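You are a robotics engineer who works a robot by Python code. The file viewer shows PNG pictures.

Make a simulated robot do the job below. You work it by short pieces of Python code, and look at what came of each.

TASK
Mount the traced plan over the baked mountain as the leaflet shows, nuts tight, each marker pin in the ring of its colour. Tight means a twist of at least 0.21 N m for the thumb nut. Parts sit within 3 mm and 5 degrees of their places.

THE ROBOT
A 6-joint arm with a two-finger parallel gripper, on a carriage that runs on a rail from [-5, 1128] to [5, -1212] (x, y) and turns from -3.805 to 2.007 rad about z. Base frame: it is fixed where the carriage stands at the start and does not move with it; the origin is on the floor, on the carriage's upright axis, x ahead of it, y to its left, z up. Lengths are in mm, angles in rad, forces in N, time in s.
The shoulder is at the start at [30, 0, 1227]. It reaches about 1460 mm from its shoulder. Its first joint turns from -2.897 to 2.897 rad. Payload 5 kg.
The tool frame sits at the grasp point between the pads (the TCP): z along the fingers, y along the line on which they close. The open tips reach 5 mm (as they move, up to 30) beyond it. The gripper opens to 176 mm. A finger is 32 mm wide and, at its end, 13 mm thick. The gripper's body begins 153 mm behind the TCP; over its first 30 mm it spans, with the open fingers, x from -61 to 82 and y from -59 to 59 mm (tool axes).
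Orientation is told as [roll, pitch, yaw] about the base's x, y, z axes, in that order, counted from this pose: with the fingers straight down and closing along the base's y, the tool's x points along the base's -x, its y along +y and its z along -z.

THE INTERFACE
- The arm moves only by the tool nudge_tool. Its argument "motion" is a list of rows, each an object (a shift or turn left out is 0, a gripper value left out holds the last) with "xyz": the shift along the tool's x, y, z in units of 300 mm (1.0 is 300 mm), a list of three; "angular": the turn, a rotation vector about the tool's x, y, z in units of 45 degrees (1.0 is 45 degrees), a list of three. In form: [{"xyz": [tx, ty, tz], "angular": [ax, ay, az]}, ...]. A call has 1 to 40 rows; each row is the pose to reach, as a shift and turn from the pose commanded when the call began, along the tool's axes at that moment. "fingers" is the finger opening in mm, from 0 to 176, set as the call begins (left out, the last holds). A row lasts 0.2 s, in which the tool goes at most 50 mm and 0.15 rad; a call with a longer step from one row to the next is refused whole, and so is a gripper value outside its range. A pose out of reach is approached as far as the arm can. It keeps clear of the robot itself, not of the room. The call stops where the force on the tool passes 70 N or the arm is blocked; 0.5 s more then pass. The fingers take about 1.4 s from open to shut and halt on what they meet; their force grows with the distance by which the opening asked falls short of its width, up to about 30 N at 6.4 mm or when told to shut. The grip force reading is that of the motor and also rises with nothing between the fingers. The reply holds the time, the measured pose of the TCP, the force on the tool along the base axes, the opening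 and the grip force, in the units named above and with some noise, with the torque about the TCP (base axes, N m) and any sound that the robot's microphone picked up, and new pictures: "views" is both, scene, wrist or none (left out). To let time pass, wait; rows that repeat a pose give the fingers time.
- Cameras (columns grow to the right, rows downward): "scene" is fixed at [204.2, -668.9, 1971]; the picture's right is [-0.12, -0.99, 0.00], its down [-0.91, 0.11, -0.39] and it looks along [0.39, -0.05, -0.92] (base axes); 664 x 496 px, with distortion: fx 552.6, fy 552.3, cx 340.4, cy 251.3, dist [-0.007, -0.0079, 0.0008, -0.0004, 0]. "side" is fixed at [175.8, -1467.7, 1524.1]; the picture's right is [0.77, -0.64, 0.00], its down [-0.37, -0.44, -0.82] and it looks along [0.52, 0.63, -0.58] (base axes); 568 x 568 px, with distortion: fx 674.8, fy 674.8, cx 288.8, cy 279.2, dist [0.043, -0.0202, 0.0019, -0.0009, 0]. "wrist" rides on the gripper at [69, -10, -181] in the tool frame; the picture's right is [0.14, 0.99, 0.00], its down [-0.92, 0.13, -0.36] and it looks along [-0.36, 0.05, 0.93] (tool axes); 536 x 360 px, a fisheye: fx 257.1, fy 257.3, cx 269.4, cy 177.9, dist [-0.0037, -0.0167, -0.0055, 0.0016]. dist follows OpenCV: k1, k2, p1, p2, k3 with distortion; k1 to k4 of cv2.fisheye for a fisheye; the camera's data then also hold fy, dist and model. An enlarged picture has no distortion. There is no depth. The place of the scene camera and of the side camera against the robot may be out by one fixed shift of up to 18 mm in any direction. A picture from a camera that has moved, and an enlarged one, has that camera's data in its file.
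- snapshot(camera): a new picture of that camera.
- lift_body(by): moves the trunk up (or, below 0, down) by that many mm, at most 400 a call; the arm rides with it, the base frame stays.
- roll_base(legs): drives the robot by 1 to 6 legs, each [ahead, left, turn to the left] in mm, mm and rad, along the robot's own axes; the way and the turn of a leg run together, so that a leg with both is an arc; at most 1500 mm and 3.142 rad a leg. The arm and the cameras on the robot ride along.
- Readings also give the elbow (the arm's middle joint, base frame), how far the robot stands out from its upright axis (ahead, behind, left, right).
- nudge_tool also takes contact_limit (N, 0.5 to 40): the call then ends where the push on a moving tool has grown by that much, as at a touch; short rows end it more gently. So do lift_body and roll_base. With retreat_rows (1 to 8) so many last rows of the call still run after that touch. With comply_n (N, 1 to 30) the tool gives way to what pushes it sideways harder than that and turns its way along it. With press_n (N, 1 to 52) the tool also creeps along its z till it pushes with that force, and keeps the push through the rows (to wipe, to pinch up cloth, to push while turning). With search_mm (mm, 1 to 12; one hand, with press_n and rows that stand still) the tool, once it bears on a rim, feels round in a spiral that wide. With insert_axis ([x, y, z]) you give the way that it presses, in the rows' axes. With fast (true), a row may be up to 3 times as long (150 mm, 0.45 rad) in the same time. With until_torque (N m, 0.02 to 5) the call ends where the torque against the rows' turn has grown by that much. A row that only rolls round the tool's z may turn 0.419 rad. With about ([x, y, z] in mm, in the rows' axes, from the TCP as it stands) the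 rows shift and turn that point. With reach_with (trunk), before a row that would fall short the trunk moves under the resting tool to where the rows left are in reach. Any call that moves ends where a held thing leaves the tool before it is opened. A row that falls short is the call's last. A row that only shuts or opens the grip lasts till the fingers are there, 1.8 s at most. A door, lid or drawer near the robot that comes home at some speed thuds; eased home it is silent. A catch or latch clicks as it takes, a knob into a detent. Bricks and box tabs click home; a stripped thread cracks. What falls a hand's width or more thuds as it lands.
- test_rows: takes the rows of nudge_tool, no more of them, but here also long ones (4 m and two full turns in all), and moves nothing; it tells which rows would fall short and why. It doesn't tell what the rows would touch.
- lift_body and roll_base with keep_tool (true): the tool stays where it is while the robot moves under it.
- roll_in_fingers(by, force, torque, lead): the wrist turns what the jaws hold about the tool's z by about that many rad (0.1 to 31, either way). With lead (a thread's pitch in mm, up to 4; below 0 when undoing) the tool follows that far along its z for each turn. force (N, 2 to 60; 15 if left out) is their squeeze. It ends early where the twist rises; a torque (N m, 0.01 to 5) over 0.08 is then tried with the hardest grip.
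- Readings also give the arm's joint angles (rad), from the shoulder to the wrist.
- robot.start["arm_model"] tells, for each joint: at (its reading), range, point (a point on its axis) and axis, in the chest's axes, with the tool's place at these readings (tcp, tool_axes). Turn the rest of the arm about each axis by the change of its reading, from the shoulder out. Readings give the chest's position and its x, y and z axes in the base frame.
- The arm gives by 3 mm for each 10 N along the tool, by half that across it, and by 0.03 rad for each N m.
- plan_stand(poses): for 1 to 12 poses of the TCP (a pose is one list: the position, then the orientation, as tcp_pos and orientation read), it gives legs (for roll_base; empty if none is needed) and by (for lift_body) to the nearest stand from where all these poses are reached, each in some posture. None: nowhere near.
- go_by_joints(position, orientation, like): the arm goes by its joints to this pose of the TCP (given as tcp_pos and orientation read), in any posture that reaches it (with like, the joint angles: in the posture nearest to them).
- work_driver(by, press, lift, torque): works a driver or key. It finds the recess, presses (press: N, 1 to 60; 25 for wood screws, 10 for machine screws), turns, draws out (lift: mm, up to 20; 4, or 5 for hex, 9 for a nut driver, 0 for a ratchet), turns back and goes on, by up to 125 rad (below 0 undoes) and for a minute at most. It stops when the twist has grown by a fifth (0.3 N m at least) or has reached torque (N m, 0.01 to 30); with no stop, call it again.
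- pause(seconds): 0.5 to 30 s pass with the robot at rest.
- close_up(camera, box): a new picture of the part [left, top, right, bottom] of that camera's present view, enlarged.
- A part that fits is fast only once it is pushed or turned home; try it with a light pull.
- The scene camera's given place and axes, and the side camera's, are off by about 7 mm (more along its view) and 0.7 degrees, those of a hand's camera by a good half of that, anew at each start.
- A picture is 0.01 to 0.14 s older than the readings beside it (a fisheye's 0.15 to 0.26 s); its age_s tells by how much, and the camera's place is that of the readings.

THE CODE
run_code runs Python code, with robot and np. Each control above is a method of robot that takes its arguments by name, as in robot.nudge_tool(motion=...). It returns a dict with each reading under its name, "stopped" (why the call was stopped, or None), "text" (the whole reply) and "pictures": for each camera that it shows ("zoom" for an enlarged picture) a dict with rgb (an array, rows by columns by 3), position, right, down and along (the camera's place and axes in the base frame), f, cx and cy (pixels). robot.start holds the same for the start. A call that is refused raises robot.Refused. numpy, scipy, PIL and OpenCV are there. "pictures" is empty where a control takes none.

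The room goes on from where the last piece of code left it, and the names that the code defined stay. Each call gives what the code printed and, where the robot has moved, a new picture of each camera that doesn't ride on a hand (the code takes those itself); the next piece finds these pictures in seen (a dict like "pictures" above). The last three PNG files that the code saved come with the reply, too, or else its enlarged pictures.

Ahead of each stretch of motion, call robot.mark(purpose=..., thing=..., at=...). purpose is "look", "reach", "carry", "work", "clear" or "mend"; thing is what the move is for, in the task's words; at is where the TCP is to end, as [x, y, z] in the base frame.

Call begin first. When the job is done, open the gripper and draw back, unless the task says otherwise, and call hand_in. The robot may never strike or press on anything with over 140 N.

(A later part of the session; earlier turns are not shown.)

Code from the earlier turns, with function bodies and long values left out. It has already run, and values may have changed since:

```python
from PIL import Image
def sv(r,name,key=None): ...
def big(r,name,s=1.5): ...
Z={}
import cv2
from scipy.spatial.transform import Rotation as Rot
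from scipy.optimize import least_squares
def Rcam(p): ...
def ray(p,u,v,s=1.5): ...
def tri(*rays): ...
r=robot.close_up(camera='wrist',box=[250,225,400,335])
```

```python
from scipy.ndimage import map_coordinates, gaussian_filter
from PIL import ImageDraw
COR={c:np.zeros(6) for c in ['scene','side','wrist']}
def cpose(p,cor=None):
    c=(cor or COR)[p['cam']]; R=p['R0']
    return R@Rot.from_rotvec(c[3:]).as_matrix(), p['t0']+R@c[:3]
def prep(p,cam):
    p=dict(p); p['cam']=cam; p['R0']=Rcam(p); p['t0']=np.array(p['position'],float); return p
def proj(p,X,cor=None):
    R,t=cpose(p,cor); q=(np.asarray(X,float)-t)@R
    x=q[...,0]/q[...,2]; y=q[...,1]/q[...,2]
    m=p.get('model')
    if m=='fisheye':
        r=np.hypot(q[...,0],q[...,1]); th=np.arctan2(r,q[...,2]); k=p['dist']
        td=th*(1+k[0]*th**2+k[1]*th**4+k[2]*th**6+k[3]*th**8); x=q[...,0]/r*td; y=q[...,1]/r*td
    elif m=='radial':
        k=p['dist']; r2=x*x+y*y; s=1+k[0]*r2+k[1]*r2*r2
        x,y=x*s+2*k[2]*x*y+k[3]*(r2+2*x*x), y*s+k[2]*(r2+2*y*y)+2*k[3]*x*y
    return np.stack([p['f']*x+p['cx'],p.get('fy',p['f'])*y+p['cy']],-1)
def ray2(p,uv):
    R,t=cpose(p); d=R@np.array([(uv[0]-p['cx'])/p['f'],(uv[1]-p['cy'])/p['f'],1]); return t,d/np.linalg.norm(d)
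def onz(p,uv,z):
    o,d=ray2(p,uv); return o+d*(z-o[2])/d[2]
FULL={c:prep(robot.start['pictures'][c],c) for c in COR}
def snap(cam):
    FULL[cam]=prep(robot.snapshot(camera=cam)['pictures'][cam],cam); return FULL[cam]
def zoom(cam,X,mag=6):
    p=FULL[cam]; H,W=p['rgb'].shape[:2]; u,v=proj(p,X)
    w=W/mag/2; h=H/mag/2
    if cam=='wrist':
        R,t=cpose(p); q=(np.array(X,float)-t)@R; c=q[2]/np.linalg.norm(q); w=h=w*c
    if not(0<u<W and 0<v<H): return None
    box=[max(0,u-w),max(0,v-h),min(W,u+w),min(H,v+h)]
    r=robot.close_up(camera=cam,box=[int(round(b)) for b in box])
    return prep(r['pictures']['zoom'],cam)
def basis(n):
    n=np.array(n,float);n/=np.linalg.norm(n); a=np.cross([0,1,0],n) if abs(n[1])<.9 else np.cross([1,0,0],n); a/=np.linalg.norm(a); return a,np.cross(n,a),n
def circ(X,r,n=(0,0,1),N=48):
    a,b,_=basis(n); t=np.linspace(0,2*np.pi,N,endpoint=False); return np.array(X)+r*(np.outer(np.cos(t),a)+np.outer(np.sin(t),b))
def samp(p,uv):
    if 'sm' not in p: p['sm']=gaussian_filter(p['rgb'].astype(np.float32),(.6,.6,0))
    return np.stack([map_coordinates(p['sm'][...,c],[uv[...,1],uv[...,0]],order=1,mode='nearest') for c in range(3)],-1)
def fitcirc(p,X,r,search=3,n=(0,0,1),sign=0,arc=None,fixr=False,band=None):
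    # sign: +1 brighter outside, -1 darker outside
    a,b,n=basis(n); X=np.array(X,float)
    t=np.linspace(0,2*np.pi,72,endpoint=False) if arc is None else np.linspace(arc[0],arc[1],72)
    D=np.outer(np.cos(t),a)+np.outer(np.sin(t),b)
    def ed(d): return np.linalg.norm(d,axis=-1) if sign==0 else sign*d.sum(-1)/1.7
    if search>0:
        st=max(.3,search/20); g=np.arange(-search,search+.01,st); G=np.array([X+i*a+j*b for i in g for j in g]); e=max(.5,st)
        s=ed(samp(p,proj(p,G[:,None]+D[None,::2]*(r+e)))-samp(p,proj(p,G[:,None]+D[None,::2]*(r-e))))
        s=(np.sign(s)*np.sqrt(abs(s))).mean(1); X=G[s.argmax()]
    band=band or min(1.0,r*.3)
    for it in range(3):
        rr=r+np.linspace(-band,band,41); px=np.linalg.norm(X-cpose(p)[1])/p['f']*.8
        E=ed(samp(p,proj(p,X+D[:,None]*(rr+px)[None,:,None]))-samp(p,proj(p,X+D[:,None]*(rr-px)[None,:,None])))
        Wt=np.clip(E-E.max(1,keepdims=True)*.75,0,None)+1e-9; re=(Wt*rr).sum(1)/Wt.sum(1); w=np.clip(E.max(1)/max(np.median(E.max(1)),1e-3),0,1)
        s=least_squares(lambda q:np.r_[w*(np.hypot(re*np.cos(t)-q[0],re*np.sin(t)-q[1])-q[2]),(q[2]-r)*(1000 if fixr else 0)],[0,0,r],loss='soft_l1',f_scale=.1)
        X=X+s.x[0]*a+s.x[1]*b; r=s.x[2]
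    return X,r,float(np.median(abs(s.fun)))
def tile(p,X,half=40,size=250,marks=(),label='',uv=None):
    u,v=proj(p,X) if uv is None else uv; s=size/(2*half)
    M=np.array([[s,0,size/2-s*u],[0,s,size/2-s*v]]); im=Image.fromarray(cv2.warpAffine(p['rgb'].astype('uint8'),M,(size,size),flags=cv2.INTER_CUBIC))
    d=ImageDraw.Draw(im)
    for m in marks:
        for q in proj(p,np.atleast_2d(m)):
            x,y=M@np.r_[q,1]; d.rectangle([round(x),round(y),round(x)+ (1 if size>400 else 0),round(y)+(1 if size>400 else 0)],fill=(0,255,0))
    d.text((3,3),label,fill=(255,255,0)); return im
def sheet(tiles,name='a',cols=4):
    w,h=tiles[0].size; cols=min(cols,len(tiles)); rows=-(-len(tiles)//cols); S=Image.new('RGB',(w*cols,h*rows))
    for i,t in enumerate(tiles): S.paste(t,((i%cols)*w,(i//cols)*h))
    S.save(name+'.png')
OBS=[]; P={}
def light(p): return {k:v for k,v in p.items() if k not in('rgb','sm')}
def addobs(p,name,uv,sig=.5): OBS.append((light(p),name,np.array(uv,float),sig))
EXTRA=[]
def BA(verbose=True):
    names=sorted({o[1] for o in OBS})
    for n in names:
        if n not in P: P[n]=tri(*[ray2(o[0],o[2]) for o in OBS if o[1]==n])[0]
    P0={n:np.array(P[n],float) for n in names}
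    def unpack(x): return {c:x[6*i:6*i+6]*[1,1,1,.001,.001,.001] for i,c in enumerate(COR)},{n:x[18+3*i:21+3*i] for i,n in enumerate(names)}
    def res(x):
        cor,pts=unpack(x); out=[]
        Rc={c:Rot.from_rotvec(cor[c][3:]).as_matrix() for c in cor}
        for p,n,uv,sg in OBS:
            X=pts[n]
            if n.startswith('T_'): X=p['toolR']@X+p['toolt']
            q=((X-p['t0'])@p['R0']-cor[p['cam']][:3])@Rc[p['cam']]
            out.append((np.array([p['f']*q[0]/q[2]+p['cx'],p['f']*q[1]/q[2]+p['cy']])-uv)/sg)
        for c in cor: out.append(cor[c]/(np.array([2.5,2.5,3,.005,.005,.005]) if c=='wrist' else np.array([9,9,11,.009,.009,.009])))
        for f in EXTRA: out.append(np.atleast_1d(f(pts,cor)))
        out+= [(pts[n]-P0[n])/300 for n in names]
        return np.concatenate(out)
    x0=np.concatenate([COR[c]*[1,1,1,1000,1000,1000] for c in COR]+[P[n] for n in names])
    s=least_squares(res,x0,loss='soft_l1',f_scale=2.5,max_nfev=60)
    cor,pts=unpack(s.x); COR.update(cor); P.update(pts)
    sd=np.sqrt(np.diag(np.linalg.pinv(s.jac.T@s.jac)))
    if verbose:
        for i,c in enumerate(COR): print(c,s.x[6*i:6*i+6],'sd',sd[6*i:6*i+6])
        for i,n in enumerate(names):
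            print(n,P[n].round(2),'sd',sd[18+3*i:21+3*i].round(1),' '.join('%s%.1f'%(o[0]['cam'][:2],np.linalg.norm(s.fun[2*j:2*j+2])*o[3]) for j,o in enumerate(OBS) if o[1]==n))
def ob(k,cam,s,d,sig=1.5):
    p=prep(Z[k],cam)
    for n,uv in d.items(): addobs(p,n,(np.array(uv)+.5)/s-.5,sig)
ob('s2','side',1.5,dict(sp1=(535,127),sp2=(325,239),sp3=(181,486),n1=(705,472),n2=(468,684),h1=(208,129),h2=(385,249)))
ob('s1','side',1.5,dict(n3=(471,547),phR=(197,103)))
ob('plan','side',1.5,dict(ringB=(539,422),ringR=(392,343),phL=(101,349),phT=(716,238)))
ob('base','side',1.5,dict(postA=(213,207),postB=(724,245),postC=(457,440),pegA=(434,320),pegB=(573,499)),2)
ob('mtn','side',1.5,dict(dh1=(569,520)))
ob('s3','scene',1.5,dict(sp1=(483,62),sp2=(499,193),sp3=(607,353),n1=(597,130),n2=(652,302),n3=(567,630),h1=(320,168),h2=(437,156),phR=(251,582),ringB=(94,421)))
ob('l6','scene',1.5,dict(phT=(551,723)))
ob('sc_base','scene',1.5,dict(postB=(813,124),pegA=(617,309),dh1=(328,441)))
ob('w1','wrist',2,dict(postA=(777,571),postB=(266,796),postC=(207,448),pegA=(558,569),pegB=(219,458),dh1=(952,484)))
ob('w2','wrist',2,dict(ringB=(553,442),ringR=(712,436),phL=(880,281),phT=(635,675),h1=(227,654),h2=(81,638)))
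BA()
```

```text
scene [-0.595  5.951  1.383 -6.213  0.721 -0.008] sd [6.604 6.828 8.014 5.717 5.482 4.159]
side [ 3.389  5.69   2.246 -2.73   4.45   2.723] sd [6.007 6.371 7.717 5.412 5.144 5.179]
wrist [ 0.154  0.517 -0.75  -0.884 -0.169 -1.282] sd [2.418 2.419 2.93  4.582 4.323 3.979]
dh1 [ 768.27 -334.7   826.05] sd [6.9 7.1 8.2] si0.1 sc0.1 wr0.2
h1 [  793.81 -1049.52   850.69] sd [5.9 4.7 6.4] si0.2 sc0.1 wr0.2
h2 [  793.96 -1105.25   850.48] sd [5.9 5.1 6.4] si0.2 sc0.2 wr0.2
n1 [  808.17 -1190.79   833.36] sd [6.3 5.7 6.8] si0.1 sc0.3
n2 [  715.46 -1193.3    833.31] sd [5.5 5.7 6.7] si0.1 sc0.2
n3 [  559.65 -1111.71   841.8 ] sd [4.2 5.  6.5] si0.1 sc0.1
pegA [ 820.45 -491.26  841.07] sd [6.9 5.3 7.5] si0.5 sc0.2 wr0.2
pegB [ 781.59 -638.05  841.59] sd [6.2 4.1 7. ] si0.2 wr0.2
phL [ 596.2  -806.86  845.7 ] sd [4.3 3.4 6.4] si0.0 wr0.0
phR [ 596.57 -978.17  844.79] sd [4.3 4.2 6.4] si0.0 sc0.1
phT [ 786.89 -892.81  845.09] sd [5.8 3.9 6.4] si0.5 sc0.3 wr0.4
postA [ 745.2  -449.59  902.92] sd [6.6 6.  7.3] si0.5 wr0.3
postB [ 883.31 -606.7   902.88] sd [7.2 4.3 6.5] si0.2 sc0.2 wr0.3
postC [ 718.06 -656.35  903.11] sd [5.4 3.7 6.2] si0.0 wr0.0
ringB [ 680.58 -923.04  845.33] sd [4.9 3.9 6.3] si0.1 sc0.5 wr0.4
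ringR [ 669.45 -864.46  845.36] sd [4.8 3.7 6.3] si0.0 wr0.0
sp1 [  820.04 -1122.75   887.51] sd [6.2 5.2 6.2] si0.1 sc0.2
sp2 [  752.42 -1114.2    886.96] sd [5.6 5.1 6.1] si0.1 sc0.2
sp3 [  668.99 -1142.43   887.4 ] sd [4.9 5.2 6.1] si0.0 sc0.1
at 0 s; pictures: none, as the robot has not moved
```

```python
pm=prep(Z['mtn'],'side'); P['dh2']=onz(pm,(np.array([349,267])+.5)/1.5-.5,826); print(P['dh2'],np.linalg.norm(P['dh2']-P['dh1']),np.linalg.norm(P['pegA']-P['pegB']))
CIRC=dict(sp1=(3.6,1),sp2=(3.6,1),sp3=(3.6,1),n1=(3.2,1),n2=(3.2,1),n3=(3.2,1),h1=(3.2,1),h2=(3.2,1),phL=(6.8,1),phR=(6.8,1),phT=(6.8,1),ringB=(14,1),ringR=(14,1),dh1=(3.7,1),dh2=(3.7,1))
def meas(cam,names,search=2,mag=6,half=40):
    T=[];out=[]
    for n in names:
        p=zoom(cam,P[n],mag)
        if p is None: continue
        r0,sg=CIRC[n]
        X,r,e=fitcirc(p,P[n],r0,search,sign=sg)
        out.append((p,n,proj(p,X),X,r,e)); print(cam,n,(X-P[n]).round(2),'r %.2f e %.3f'%(r,e))
        hh=max(half*.5,1.5*r*p['f']/np.linalg.norm(X-p['t0']))
        T.append(tile(p,X,hh,200,[circ(X,r,N=16),X],cam+' '+n))
    return out,T
o1,T1=meas('side',CIRC); o2,T2=meas('scene',[n for n in CIRC if n not in('phL','ringR','dh2')]); o3,T3=meas('wrist',['h1','h2','phL','phT','ringB','ringR','dh1'])
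sheet(T1+T2+T3,'a',6)
```

```text
[ 794.224 -185.535  826.   ] 151.41092618924844 151.85161595874882
side sp1 [-0.17 -0.06  0.  ] r 3.56 e 0.016
side sp2 [ 0.05 -0.05  0.  ] r 3.58 e 0.012
side sp3 [-0.09 -0.24  0.  ] r 3.57 e 0.010
side n1 [-0.1 -0.2  0. ] r 3.35 e 0.012
side n2 [-0.16 -0.16  0.  ] r 3.35 e 0.012
side n3 [-0.1 -0.2  0. ] r 3.35 e 0.012
side h1 [-0.13 -0.41  0.  ] r 3.42 e 0.035
side h2 [-0.18 -0.17  0.  ] r 3.42 e 0.026
side phL [ 0.13 -0.19  0.  ] r 6.67 e 0.047
side phR [-0.12 -0.05  0.  ] r 6.70 e 0.048
side phT [-0.02 -0.27  0.  ] r 6.69 e 0.061
side ringB [-0.14 -0.13  0.  ] r 13.65 e 0.054
side ringR [-0.04  0.01  0.  ] r 13.65 e 0.058
side dh1 [0.05 0.16 0.  ] r 3.76 e 0.035
side dh2 [0.04 0.31 0.  ] r 3.75 e 0.053
scene sp1 [-0.4   0.32  0.  ] r 3.52 e 0.024
scene sp2 [-0.41 -0.28  0.  ] r 3.54 e 0.011
scene sp3 [-0.27  0.18  0.  ] r 3.53 e 0.010
scene n1 [-0.18  0.18  0.  ] r 3.33 e 0.017
scene n2 [-0.23  0.19  0.  ] r 3.32 e 0.013
scene n3 [ 0.1  -0.02  0.  ] r 3.34 e 0.022
scene h1 [-0.26 -0.16  0.  ] r 3.39 e 0.014
scene h2 [-0.37 -0.    0.  ] r 3.40 e 0.015
scene phR [-0.05 -0.43  0.  ] r 6.69 e 0.044
scene phT [ 0.12 -0.14  0.  ] r 6.68 e 0.055
scene ringB [-0.07 -0.08  0.  ] r 13.64 e 0.040
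scene dh1 [-0.05  0.02  0.  ] r 3.76 e 0.066
wrist h1 [ 0.33 -0.04  0.  ] r 3.19 e 0.030
wrist h2 [0.17 0.03 0.  ] r 3.15 e 0.030
wrist phL [0.4  0.11 0.  ] r 6.61 e 0.047
wrist phT [0.39 0.   0.  ] r 6.58 e 0.037
wrist ringB [0.22 0.15 0.  ] r 13.51 e 0.038
wrist ringR [0.29 0.17 0.  ] r 13.52 e 0.059
wrist dh1 [ 0.12 -0.05  0.  ] r 3.68 e 0.040
at 0 s; pictures: a.png
```

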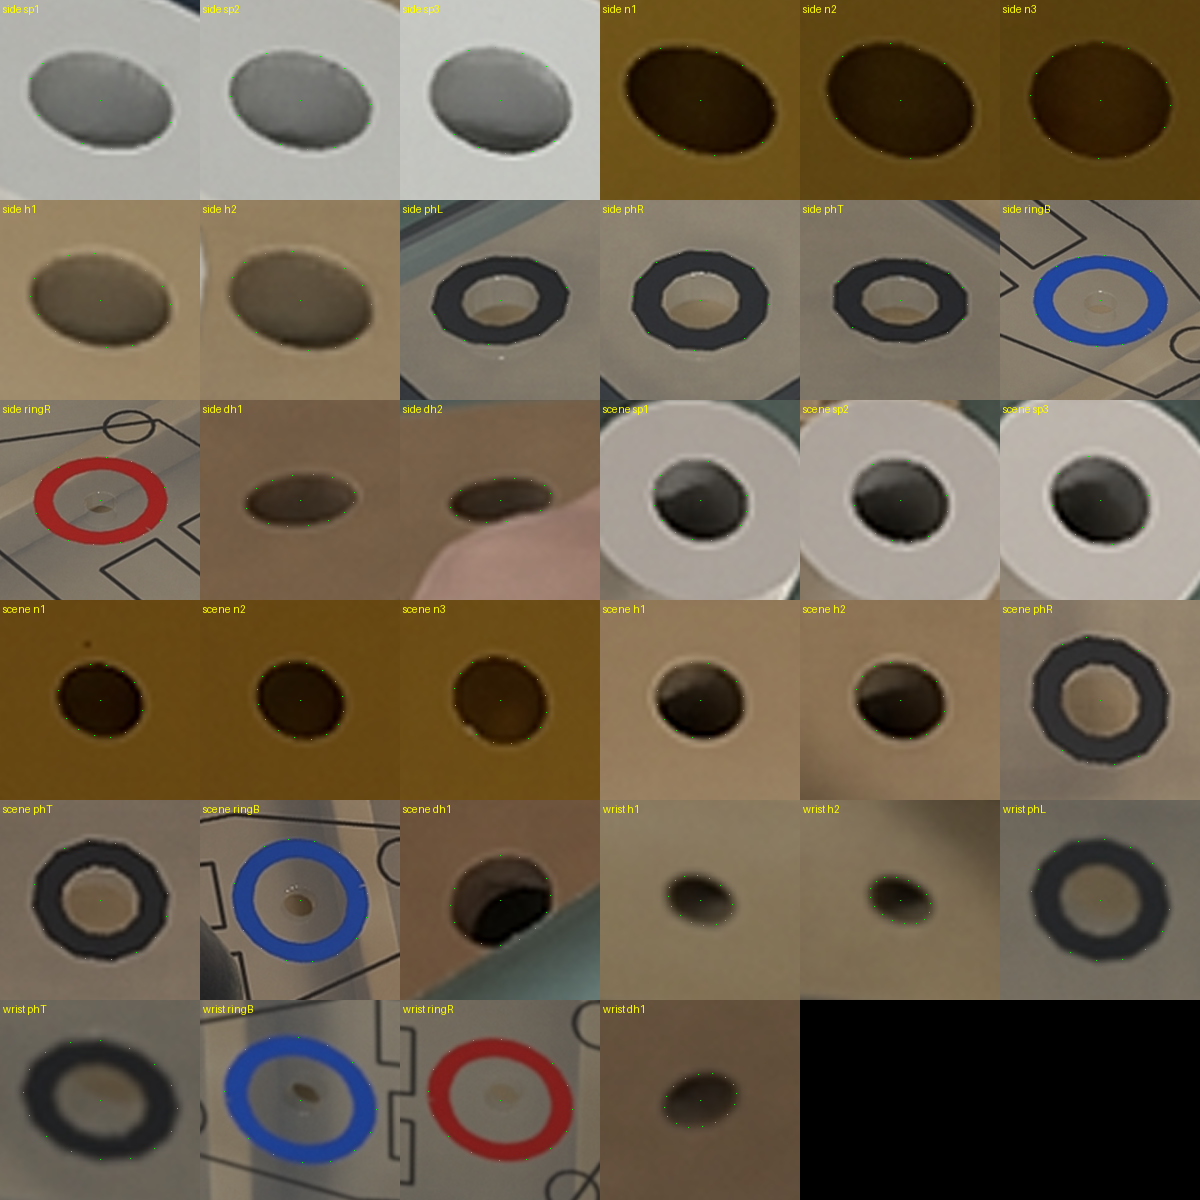

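```python
OBS[:]=[o for o in OBS if o[1] not in CIRC]
for p,n,uv,X,r,e in o1+o2+o3: addobs(p,n,uv,.5 if n not in('dh2',) else 1)
EXTRA[:]=[lambda q,c:[(q['dh1'][2]-q['dh2'][2])/.1,(q['phL'][2]-q['phR'][2])/.1,(q['phT'][2]-q['phR'][2])/.1,(q['ringB'][2]-q['phR'][2])/.1,(q['ringR'][2]-q['phR'][2])/.1,(q['sp1'][2]-q['sp2'][2])/.1,(q['sp3'][2]-q['sp2'][2])/.1,(q['n1'][2]-q['n2'][2])/.1,(q['h1'][2]-q['h2'][2])/.1,
  (q['postA'][2]-q['postB'][2])/.1,(q['postA'][2]-q['postC'][2])/.1,(q['pegA'][2]-q['pegB'][2])/.1]]
BA()
T=[];PZ={}
for cam in ['side','scene','wrist']:
    for n in ['postA','postB','postC','pegA','pegB']:
        p=zoom(cam,P[n]);PZ[cam,n]=p; X=P[n]-[0,0,6]; T.append(tile(p,X,11*p['f']/np.linalg.norm(X-p['t0']),240,[P[n]],cam+n))
sheet(T,'a',5)
Z['g1']=big(robot.close_up(camera='side',box=[0,0,260,260]),'b');
Z['g2']=big(robot.close_up(camera='scene',box=[270,240,450,375]),'c');
```

```text
scene [-2.287  3.803  1.667 -8.57   2.448 -0.549] sd [4.552 3.983 7.449 3.07  4.    3.64 ]
side [ 4.123  7.956  3.795 -1.69   3.636  1.691] sd [4.936 4.242 7.26  1.817 3.626 2.541]
wrist [ 0.121  0.379 -0.999  1.053 -0.57  -1.08 ] sd [2.382 2.368 2.902 2.714 2.206 3.629]
dh1 [ 767.36 -335.27  825.32] sd [5.8 5.8 6.2] si0.1 sc0.1 wr0.1
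dh2 [ 793.16 -185.99  825.32] sd [6.3 7.3 6.2] si0.0
h1 [  793.08 -1050.12   850.1 ] sd [5.5 4.3 5.9] si0.0 sc0.1 wr0.1
h2 [  793.01 -1105.65   850.1 ] sd [5.6 4.7 5.9] si0.1 sc0.0 wr0.1
n1 [  807.33 -1191.02   833.07] sd [5.8 5.4 6.1] si0.0 sc0.0
n2 [  714.69 -1193.65   833.07] sd [5.  5.3 6.1] si0.0 sc0.1
n3 [  559.36 -1112.42   841.24] sd [3.7 4.5 6. ] si0.0 sc0.0
pegA [ 819.5  -491.78  840.39] sd [6.1 4.5 6.1] si0.4 sc0.3 wr0.1
pegB [ 781.14 -638.29  840.39] sd [5.7 3.6 6.1] si0.2 wr0.2
phL [ 596.22 -807.33  844.4 ] sd [3.8 2.8 5.9] si0.1 wr0.2
phR [ 595.98 -979.04  844.4 ] sd [3.8 3.5 5.9] si0.1 sc0.1
phT [ 786.37 -893.35  844.38] sd [5.4 3.3 5.9] si0.2 sc0.2 wr0.1
postA [ 744.59 -449.86  901.95] sd [5.4 4.8 5.5] si0.3 wr0.2
postB [ 882.58 -607.04  901.95] sd [6.6 3.8 5.5] si0.2 sc0.2 wr0.3
postC [ 717.69 -656.62  901.95] sd [5.  3.3 5.5] si0.2 wr0.1
ringB [ 680.14 -923.55  844.42] sd [4.5 3.3 5.9] si0.1 sc0.1 wr0.1
ringR [ 669.1  -864.87  844.41] sd [4.3 3.  5.9] si0.0 wr0.1
sp1 [  819.28 -1122.86   886.81] sd [5.8 4.9 5.6] si0.1 sc0.1
sp2 [  751.47 -1114.74   886.8 ] sd [5.2 4.7 5.6] si0.1 sc0.1
sp3 [  668.49 -1142.94   886.78] sd [4.5 4.8 5.6] si0.1 sc0.2
at 0 s; pictures: a.png, b.png, c.png
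```

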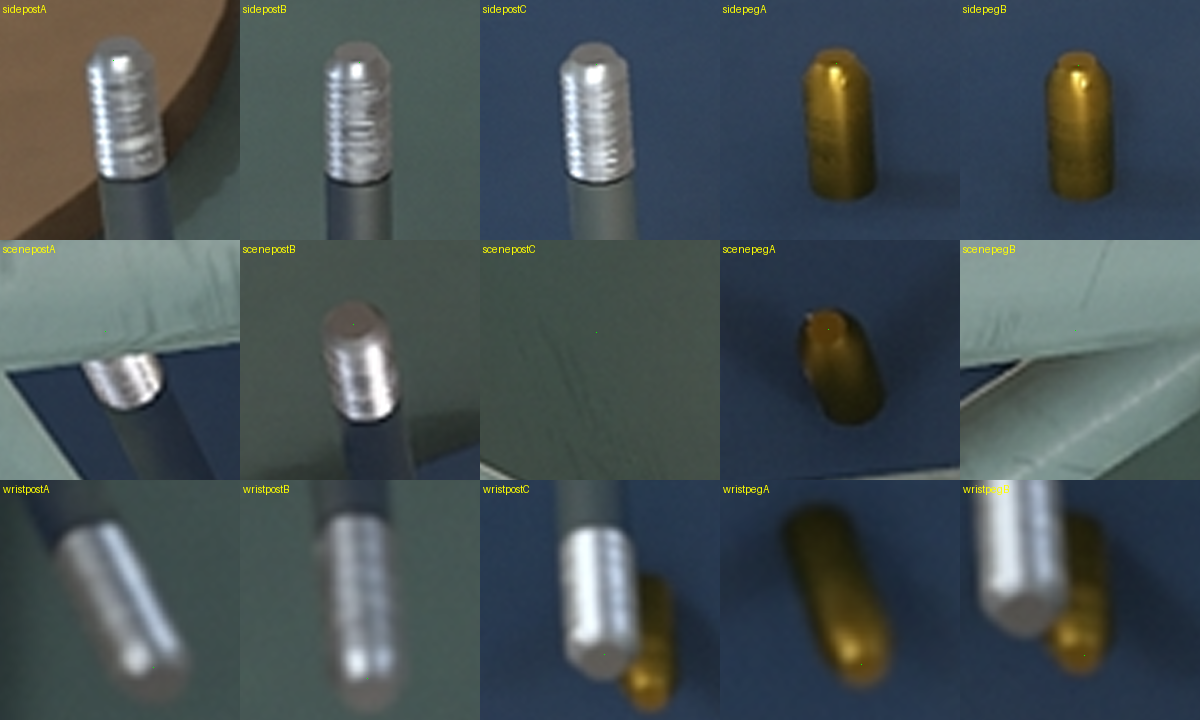

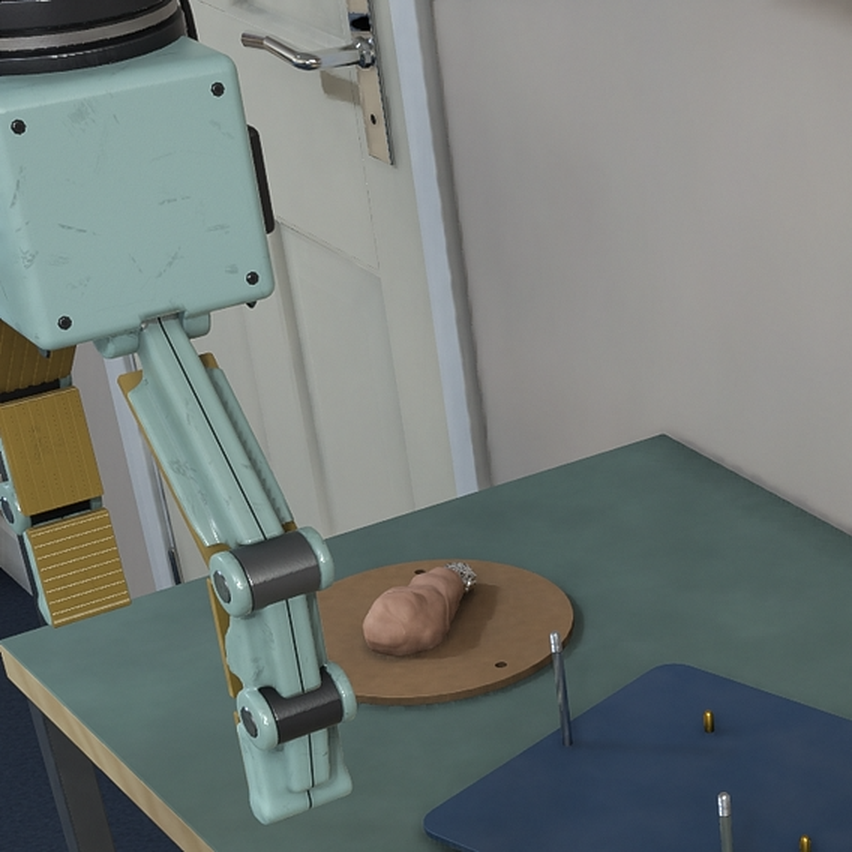

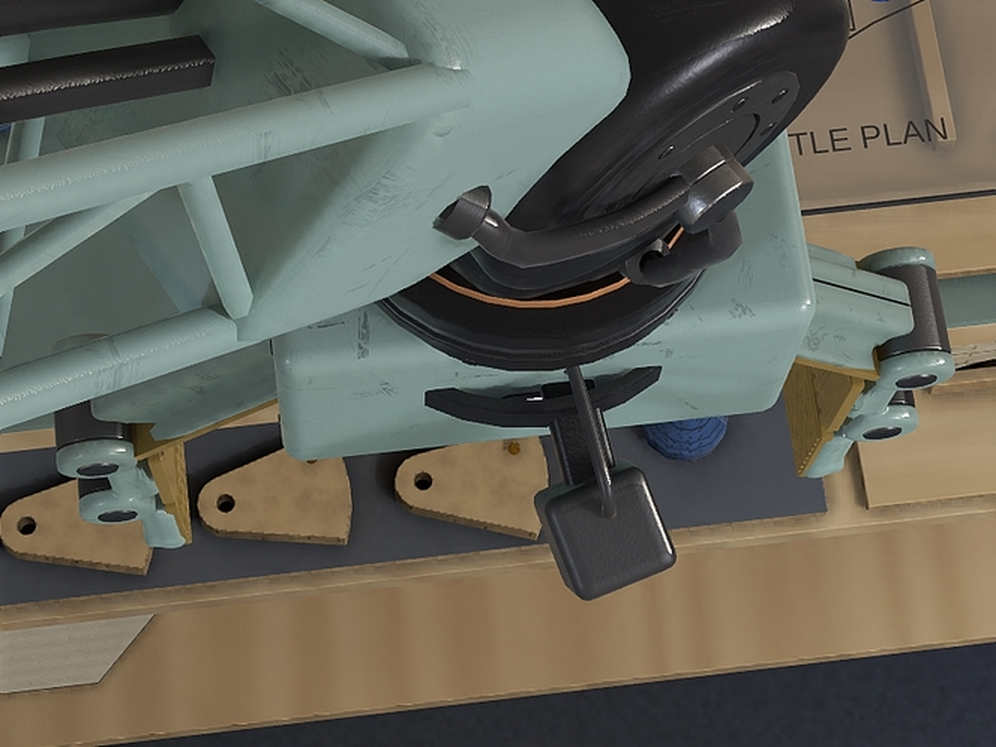

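```python
from scipy.spatial import ConvexHull
def hullpts(p,X,prof,n=(0,0,1),N=120):
    n=np.array(n,float)
    q=proj(p,np.concatenate([circ(X+n*dz,r,n,72) for r,dz in prof])); h=q[ConvexHull(q).vertices]; h=np.r_[h,h[:1]]
    s=np.r_[0,np.cumsum(np.linalg.norm(np.diff(h,axis=0),axis=1))]; t=np.linspace(0,s[-1],N,endpoint=False)
    c=np.stack([np.interp(t,s,h[:,0]),np.interp(t,s,h[:,1])],1); tg=np.roll(c,-1,0)-np.roll(c,1,0); tg/=np.linalg.norm(tg,axis=1)[:,None]
    nr=np.stack([tg[:,1],-tg[:,0]],1); return c,nr
def edges(p,c,nr,band):
    rr=np.linspace(-band,band,31); q=c[:,None]+nr[:,None]*rr[None,:,None]
    E=np.linalg.norm(np.log(samp(p,q+nr[:,None]*.8)+10)-np.log(samp(p,q-nr[:,None]*.8)+10),axis=-1)
    W=np.clip(E-E.max(1,keepdims=True)*.8,0,None)+1e-9
    return (W*rr).sum(1)/W.sum(1),np.clip(E.max(1)/np.median(E.max(1)),0,1)
def fithull(p,X,prof,n=(0,0,1),search=2.,band=.7,mask=None):
    X=np.array(X,float); ppm=p['f']/np.linalg.norm(X-p['t0']); c,nr=hullpts(p,X,prof,n); d=np.zeros(2)
    if mask is not None: m=mask(c,nr); c=c[m]; nr=nr[m]
    if search:
        st=max(1,search*ppm/25); g=np.arange(-search*ppm,search*ppm+.1,st); G=np.array([(i,j) for i in g for j in g]); e=max(1.5,st)
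        s=np.sqrt(np.linalg.norm(np.log(samp(p,G[:,None]+c+nr*e)+10)-np.log(samp(p,G[:,None]+c-nr*e)+10),axis=-1)).mean(1); d=G[s.argmax()]
    dil=0
    for it in range(3):
        e,w=edges(p,c+d,nr,max(2,band*ppm)); s=least_squares(lambda q:w*(nr@q[:2]+q[2]-e),[0,0,0],loss='soft_l1',f_scale=.3); d=d+s.x[:2]; dil=s.x[2]
    uv=proj(p,X)+d; o,dr=ray2(p,uv); X2=o+dr*((X-o)@dr)
    return uv,X2,dil/ppm,np.median(abs(s.fun))/ppm
def hullmarks(p,X,prof,n=(0,0,1),N=30):
    c,_=hullpts(p,X,prof,n,N); return np.array([ray2(p,u)[0]+ray2(p,u)[1]*500 for u in c])
def fitprof(ps,Xs,mk,q0,n=(0,0,1),band=2.5):
    q=np.r_[q0,np.zeros(2*len(ps))]; k=len(q0)
    for it in range(5):
        pts=[]
        for i,(p,X) in enumerate(zip(ps,Xs)):
            c,nr=hullpts(p,X,mk(q[:k]),n); c=c+q[k+2*i:k+2*i+2]; e,w=edges(p,c,nr,band); pts.append((c+nr*e[:,None],w))
        def res(q):
            o=[]
            for i,(p,X) in enumerate(zip(ps,Xs)):
                c,nr=hullpts(p,X,mk(q[:k]),n,300); c=c+q[k+2*i:k+2*i+2]; E,w=pts[i]
                o.append(w*(((E[:,None]-c[None])*nr[None]).sum(-1)).max(1))
            return np.r_[np.concatenate(o),(q[:k]-q0)*.3]
        q=least_squares(res,q,loss='soft_l1',f_scale=.3,diff_step=None).x
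    return q
print(fitprof([PZ['side',n] for n in['postA','postB','postC']],[P[n]+[0,0,1.3] for n in['postA','postB','postC']],lambda q:[(q[0],0),(q[1],-q[2]),(q[1],-q[3])],np.array([2,3,1.7,12])))
print(fitprof([PZ['side',n] for n in['pegA','pegB']],[P[n]+[0,0,1] for n in['pegA','pegB']],lambda q:[(q[0],0),(q[1],-q[2]),(q[1],-q[3])],np.array([1.6,3,3,14])))
def topview(p,x0,x1,y0,y1,z,s=2):
    xs=np.arange(x1,x0,-1/s); ys=np.arange(y1,y0,-1/s); G=np.stack([*np.meshgrid(xs,ys,indexing='ij'),np.full((len(xs),len(ys)),z)],-1)
    im=Image.fromarray(samp(p,proj(p,G)).astype('uint8')); d=ImageDraw.Draw(im); st=20 if s<6 else 5
    for x in range(int(np.ceil(x0/st))*st,int(x1),st):
        d.text((0,(x1-x)*s-5),str(x),fill='yellow')
        for y in range(int(np.ceil(y0/st))*st,int(y1),st): d.ellipse([(y1-y)*s-1,(x1-x)*s-1,(y1-y)*s+1,(x1-x)*s+1],fill='yellow')
    for y in range(int(np.ceil(y0/st))*st,int(y1),st): d.text(((y1-y)*s-12,0),str(y),fill='yellow')
    return im
pd=zoom('side',[780,-260,830],5.5)
print(fitcirc(pd,[775,-260,825.3],89,search=10,band=3))
topview(pd,670,890,-370,-150,840,4).save('a.png')
topview(prep(Z['sc_base'],'scene'),640,940,-700,-150,826,2).save('b.png')
```

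```text
[ 1.954  2.967  1.748 11.829  2.06  -0.673 -0.069  0.641 -0.794  0.458]
[ 1.722  2.86   2.372 12.951 -0.208  1.794 -0.085  2.124]
(array([ 764.095, -250.816,  825.3  ]), np.float64(88.7143689433664), 0.6002469766749009)
at 0 s; pictures: a.png, b.png
```

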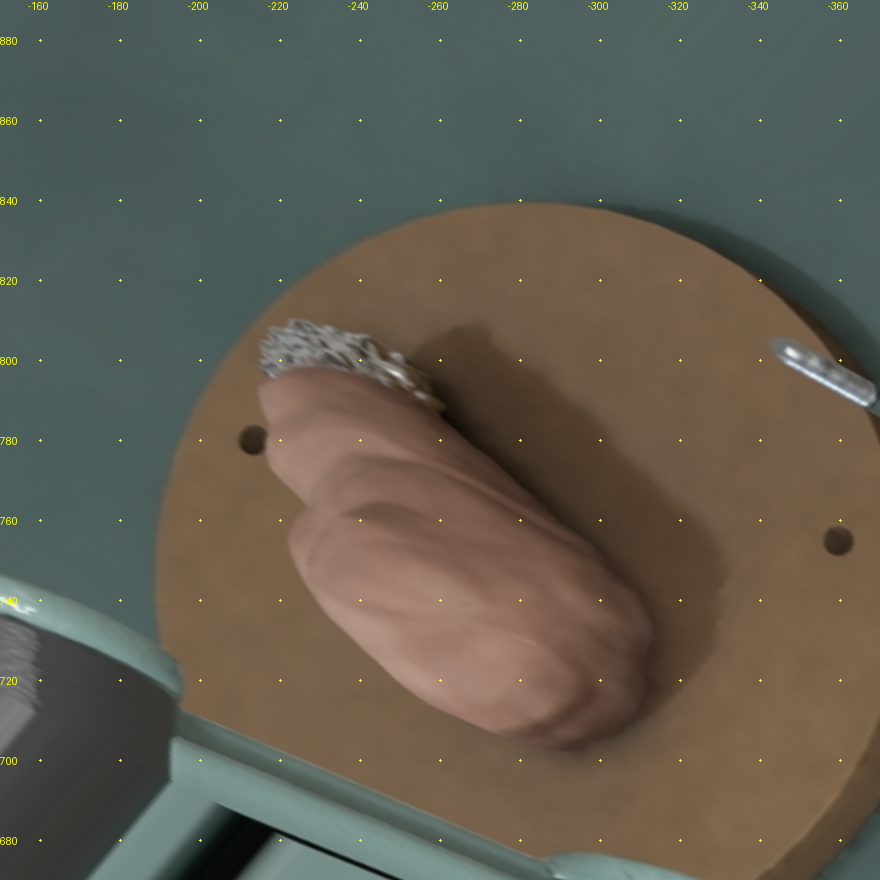

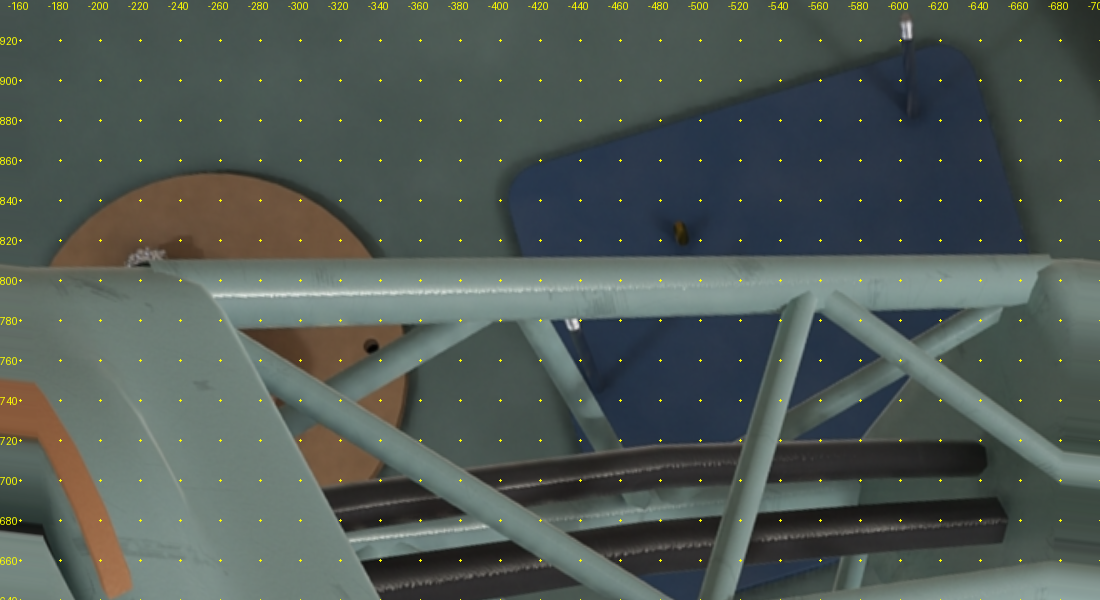

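```python
POST=[(1.95,0),(2.97,-1.75),(2.97,-11.8)]; PEG=[(1.72,0),(2.88,-2.4),(2.88,-13)]
OBS[:]=[o for o in OBS if not o[1].startswith(('post','peg'))]
T=[]
for (cam,n),p in PZ.items():
    if (cam,n) in [('scene','postA'),('scene','postC'),('scene','pegB')]: continue
    pr=POST if n.startswith('post') else PEG
    uv,X,dil,e=fithull(p,P[n]+[0,0,1],pr,search=1); print(cam,n,X-P[n],dil,e); addobs(p,n,uv,.7)
    T.append(tile(p,X-[0,0,6],11*p['f']/np.linalg.norm(X-p['t0']),240,[X,hullmarks(p,X,pr)],cam+n))
sheet(T,'a',5); BA()
R00=np.diag([-1.,1,-1])
def Rof(o): return Rot.from_euler('xyz',o).as_matrix()@R00
def eul(R): return Rot.from_matrix(R@R00).as_euler('xyz')
t0=np.array(robot.start['tcp_pos']); 
T=[];GZ={}
for cam in ['wrist','side']:
    for sy in(-1,1):
        X=t0+R00@np.array([0,sy*88,0]); p=zoom(cam,X,4 if cam=='wrist' else 6); GZ[cam,sy]=p
        T.append(tile(p,X,30*p['f']/np.linalg.norm(X-p['t0']),560,[[t0+R00@np.array([sx*16,sy*88,5]) for sx in(-1,1)]],cam+str(sy)))
sheet(T,'b',2)
```

```text
side postA [ 0.667 -0.171  1.333] -0.01930616601039617 0.027014531459127668
side postB [-0.014  0.027  1.022] -0.09835551663132025 0.06502280552930835
side postC [-0.148  0.182  1.112] 0.054568380519457636 0.02444919491797749
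side pegA [-0.244 -0.173  0.517] -0.03246403663265611 0.030867741134905195
side pegB [-0.24  -0.241  0.487] -0.012116717583933975 0.02332940153475635
scene postB [-0.765  0.052  0.514] -0.5411709744259389 0.1199595119960098
scene pegA [-0.413  0.004  0.774] -0.04769898581149018 0.03935210124483518
wrist postA [-0.254  0.052  0.776] -0.7679698413841685 0.0525548624820937
wrist postB [-0.324  0.176  0.605] -0.8676891693740284 0.034469839027235195
wrist postC [-0.136 -0.053  0.858] 0.2247644465902355 0.053829246067761995
wrist pegA [-0.291 -0.135  0.616] -0.3013996387160622 0.07510609823575631
wrist pegB [-0.279 -0.208  0.683] -0.5269932474524573 0.1220668528768464
scene [ 1.548  3.219  0.702 -9.487 -1.481  0.543] sd [4.126 3.862 7.385 2.748 3.518 3.593]
side [ 3.779 10.448  5.252  0.164  3.264  2.128] sd [4.819 3.978 7.268 1.515 3.307 2.421]
wrist [ 0.41   0.503 -1.093  2.041  1.313 -0.076] sd [2.384 2.371 2.909 2.141 2.086 3.576]
dh1 [ 767.88 -333.19  824.5 ] sd [5.6 5.6 6.2] si0.2 sc0.0 wr0.3
dh2 [ 793.82 -183.38  824.5 ] sd [6.1 7.2 6.2] si0.0
h1 [  792.71 -1049.18   848.9 ] sd [5.5 4.3 5.9] si0.0 sc0.0 wr0.0
h2 [  792.57 -1104.69   848.89] sd [5.5 4.7 5.9] si0.1 sc0.1 wr0.2
n1 [  806.93 -1189.94   831.67] sd [5.7 5.4 6.1] si0.1 sc0.1
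n2 [  714.3  -1192.61   831.67] sd [4.9 5.3 6.1] si0.1 sc0.2
n3 [  558.98 -1111.57   840.04] sd [3.6 4.5 6. ] si0.1 sc0.2
pegA [ 819.66 -490.25  840.02] sd [5.9 4.3 6. ] si0.3 sc0.1 wr0.3
pegB [ 780.99 -637.28  840.02] sd [5.4 3.4 6. ] si0.3 wr0.4
phL [ 596.08 -806.38  843.34] sd [3.7 2.7 5.9] si0.1 wr0.1
phR [ 595.63 -978.25  843.35] sd [3.7 3.5 5.9] si0.1 sc0.1
phT [ 786.14 -892.41  843.34] sd [5.4 3.3 5.9] si0.3 sc0.3 wr0.0
postA [ 745.37 -448.24  902.19] sd [5.2 4.6 5.4] si0.7 wr1.2
postB [ 882.17 -606.    902.19] sd [6.3 3.7 5.4] si0.8 sc0.6 wr0.4
postC [ 717.43 -655.57  902.21] sd [4.8 3.1 5.4] si0.3 wr0.3
ringB [ 679.86 -922.68  843.37] sd [4.4 3.3 5.9] si0.1 sc0.2 wr0.1
ringR [ 668.9  -863.95  843.36] sd [4.3 3.  5.9] si0.1 wr0.2
sp1 [  818.8  -1121.97   885.58] sd [5.8 4.9 5.6] si0.1 sc0.2
sp2 [  751.   -1113.89   885.57] sd [5.1 4.7 5.6] si0.1 sc0.2
sp3 [  668.   -1142.12   885.55] sd [4.4 4.8 5.6] si0.1 sc0.2
at 0 s; pictures: a.png, b.png
```

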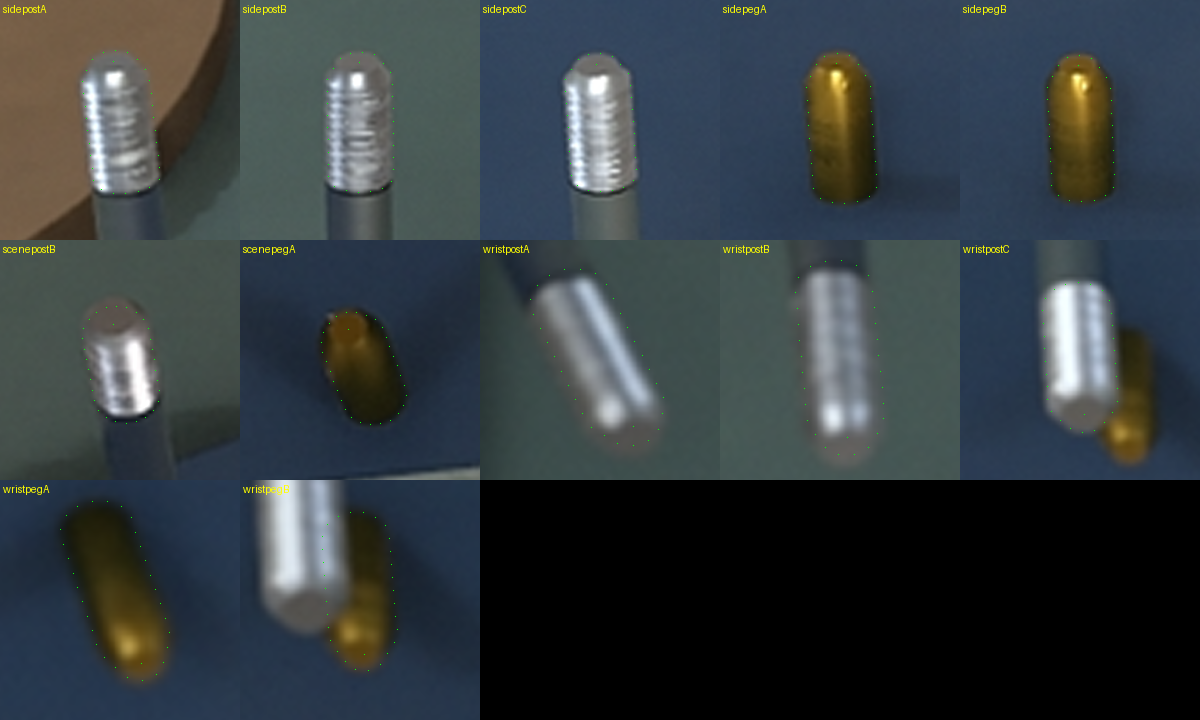

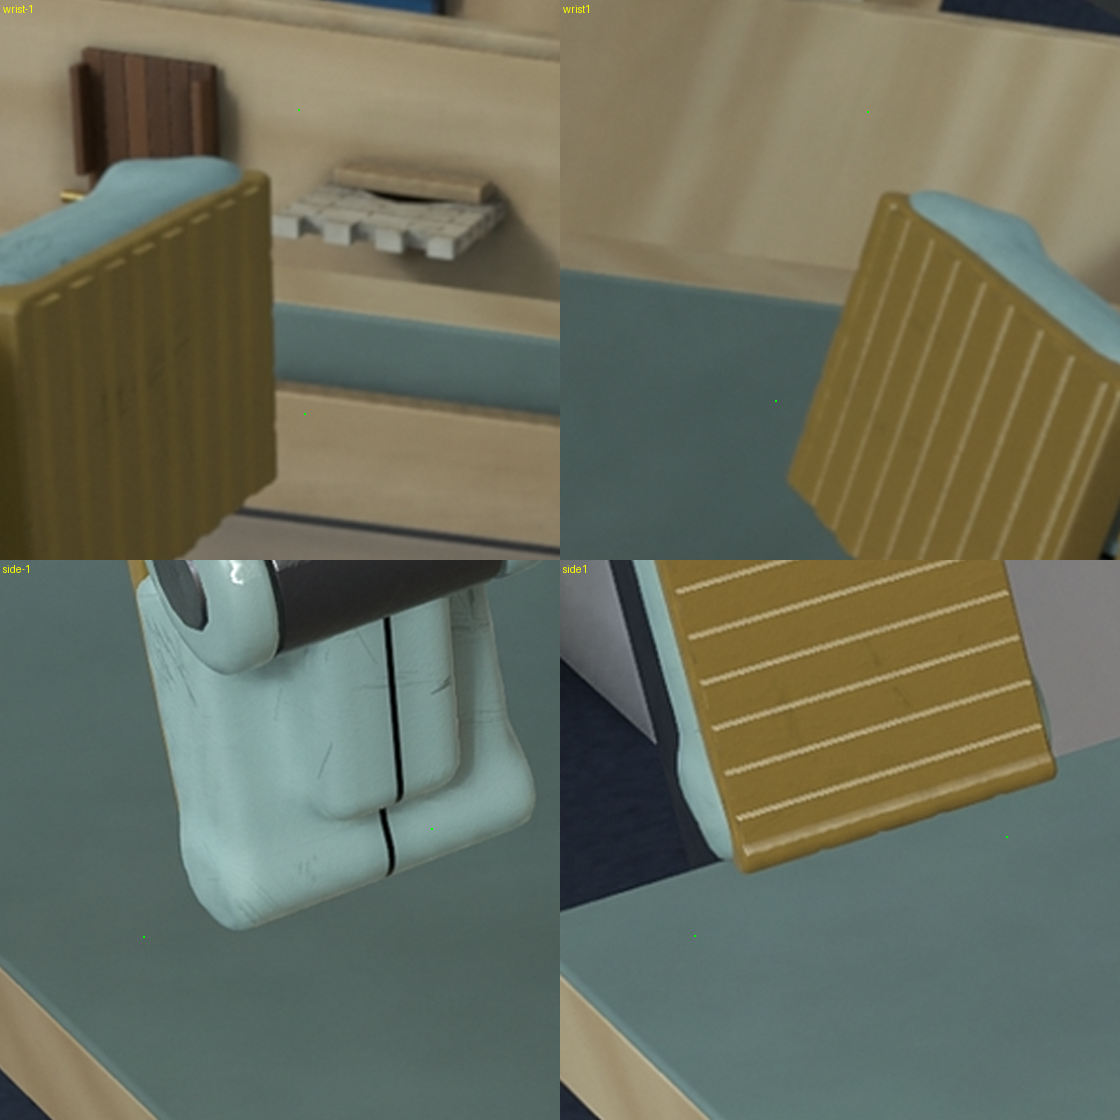

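```python
def feat(c):
    l=np.log(c+10); m=l.mean(-1,keepdims=True); return m+(l-m)*5
def edges(p,c,nr,band):
    rr=np.linspace(-band,band,31); q=c[:,None]+nr[:,None]*rr[None,:,None]
    E=np.linalg.norm(feat(samp(p,q+nr[:,None]*1.))-feat(samp(p,q-nr[:,None]*1.)),axis=-1)
    W=np.clip(E-E.max(1,keepdims=True)*.8,0,None)+1e-9
    return (W*rr).sum(1)/W.sum(1),np.clip(E.max(1)/np.median(E.max(1)),0,1)
OBS[:]=[o for o in OBS if not o[1].startswith(('post','peg'))]
for (cam,n),p in PZ.items():
    if (cam,n) in [('scene','postA'),('scene','postC'),('scene','pegB')]: continue
    pr=POST if n.startswith('post') else PEG
    uv,X,dil,e=fithull(p,P[n],pr,search=0,band=1); print(cam,n,X-P[n],round(dil,2),round(e,3)); addobs(p,n,uv,1)
# mount of the hand camera as reported
pw=FULL['wrist']; print(R00.T@(pw['t0']-t0), R00.T@pw['R0'])
TOOL=[R00.copy(),t0.copy()]
def untile(p,X,half,size,xy): return proj(p,X)+(np.array(xy)-size/2)*(2*half/size)
def tob(p,n,uv,sig=1):
    p=light(p); p['toolR'],p['toolt']=TOOL[0].copy(),TOOL[1].copy(); OBS.append((p,n,np.array(uv,float),sig))
for (cam,sy),d in {('wrist',-1):{1:(270,172),-1:(277,478)},('wrist',1):{1:(324,192),-1:(228,480)},('side',1):{1:(186,314),-1:(497,216)}}.items():
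    X=t0+R00@np.array([0,sy*88,0]); p=GZ[cam,sy]
    for sx,xy in d.items():
        n='T_o%+d%+d'%(sx,sy); P[n]=np.array([sx*16,sy*88,5.]); tob(p,n,untile(p,X,30*p['f']/np.linalg.norm(X-p['t0']),560,xy),2)
p=prep(Z['g2'],'scene'); tob(p,'T_o+1+1',np.array([190,542])/1.5,2); tob(p,'T_o+1-1',np.array([800,476])/1.5,2)
def sym(tag):
    def f(q,c):
        a,b,c_,d=[q['T_%s%+d%+d'%(tag,sx,sy)] for sx,sy in[(1,1),(1,-1),(-1,1),(-1,-1)]]
        return np.r_[a-b*[1,-1,1],a-c_*[-1,1,1],a-d*[-1,-1,1]]/.15
    return f
EXTRA.append(sym('o'))
BA()
```

```text
side postA [0.094 0.013 0.109] 0.05 0.042
side postB [ 0.212 -0.031  0.202] -0.06 0.043
side postC [-0.05   0.06   0.036] 0.1 0.029
side pegA [-0.105  0.077  0.012] -0.11 0.037
side pegB [-0.066  0.022 -0.032] -0.09 0.051
scene postB [0.086 0.007 0.056] -0.32 0.334
scene pegA [0.085 0.184 0.076] -0.17 0.058
wrist postA [ 0.226 -0.044  0.2  ] -0.03 0.134
wrist postB [-0.046  0.028 -0.054] -0.82 0.072
wrist postC [ 0.057 -0.068  0.04 ] 0.38 0.069
wrist pegA [ 0.187 -0.005  0.195] -0.42 0.092
wrist pegB [ 0.098 -0.175  0.057] -0.32 0.094
[  68.7   -9.8 -182.1] [[ 0.138 -0.923 -0.36 ]
 [ 0.99   0.129  0.049]
 [ 0.001 -0.363  0.932]]
scene [-0.746  9.187  3.925 -9.464  0.885 -4.477] sd [2.695 2.516 7.346 2.126 2.655 2.045]
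side [ 0.083  7.655  7.12  -1.453 -0.24  -0.814] sd [3.531 4.159 7.289 1.45  2.214 1.516]
wrist [ 1.021 -4.242 -4.195  2.6    1.234 -4.92 ] sd [0.472 1.548 3.068 1.675 1.789 2.003]
T_o+1+1 [15.96 88.88 -1.57] sd [0.3 1.  4.2] wr0.3 si0.7 sc0.7
T_o+1-1 [ 15.98 -88.89  -1.56] sd [0.3 1.  4.2] wr0.9 sc1.1
T_o-1+1 [-15.96  88.88  -1.58] sd [0.3 1.  4.2] wr0.4 si0.3
T_o-1-1 [-15.96 -88.87  -1.56] sd [0.3 1.  4.2] wr0.3
dh1 [ 756.33 -336.45  829.41] sd [3.6 4.1 6.2] si0.1 sc0.0 wr0.1
dh2 [ 781.24 -188.18  829.41] sd [4.  5.7 6.2] si0.0
h1 [  784.91 -1045.72   853.95] sd [3.7 3.4 6. ] si0.0 sc0.1 wr0.1
h2 [  785.08 -1100.81   853.96] sd [3.8 3.9 6. ] si0.1 sc0.0 wr0.2
n1 [  799.6  -1185.45   837.12] sd [4.  4.8 6.1] si0.0 sc0.0
n2 [  707.74 -1188.48   837.12] sd [3.1 4.8 6.1] si0.1 sc0.1
n3 [  553.34 -1108.61   845.19] sd [1.7 3.9 6. ] si0.1 sc0.1
pegA [ 808.62 -491.42  844.83] sd [4.  2.6 6.1] si0.2 sc0.2 wr0.3
pegB [ 771.08 -637.37  844.83] sd [3.6 1.3 6.1] si0.1 wr0.2
phL [ 588.64 -805.67  848.26] sd [1.7 1.  6. ] si0.0 wr0.1
phR [ 589.12 -976.08  848.27] sd [1.8 2.6 6. ] si0.1 sc0.1
phT [ 777.61 -890.19  848.25] sd [3.6 1.9 6. ] si0.2 sc0.2 wr0.1
postA [ 734.97 -450.09  906.47] sd [3.2 2.9 5.6] si0.2 wr0.1
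postB [ 871.38 -605.72  906.46] sd [4.6 1.6 5.6] si1.0 sc0.5 wr0.8
postC [ 708.26 -655.52  906.48] sd [2.9 1.1 5.6] si0.3 wr0.2
ringB [ 672.37 -920.64  848.29] sd [2.6 2.1 6. ] si0.1 sc0.1 wr0.2
ringR [ 661.18 -862.46  848.28] sd [2.5 1.6 6. ] si0.1 wr0.2
sp1 [  811.23 -1117.78   890.37] sd [4.  4.1 5.7] si0.1 sc0.1
sp2 [  743.93 -1110.03   890.36] sd [3.4 4.  5.7] si0.1 sc0.1
sp3 [  661.74 -1138.38   890.34] sd [2.6 4.2 5.7] si0.1 sc0.2
at 0 s; pictures: none, as the robot has not moved
```

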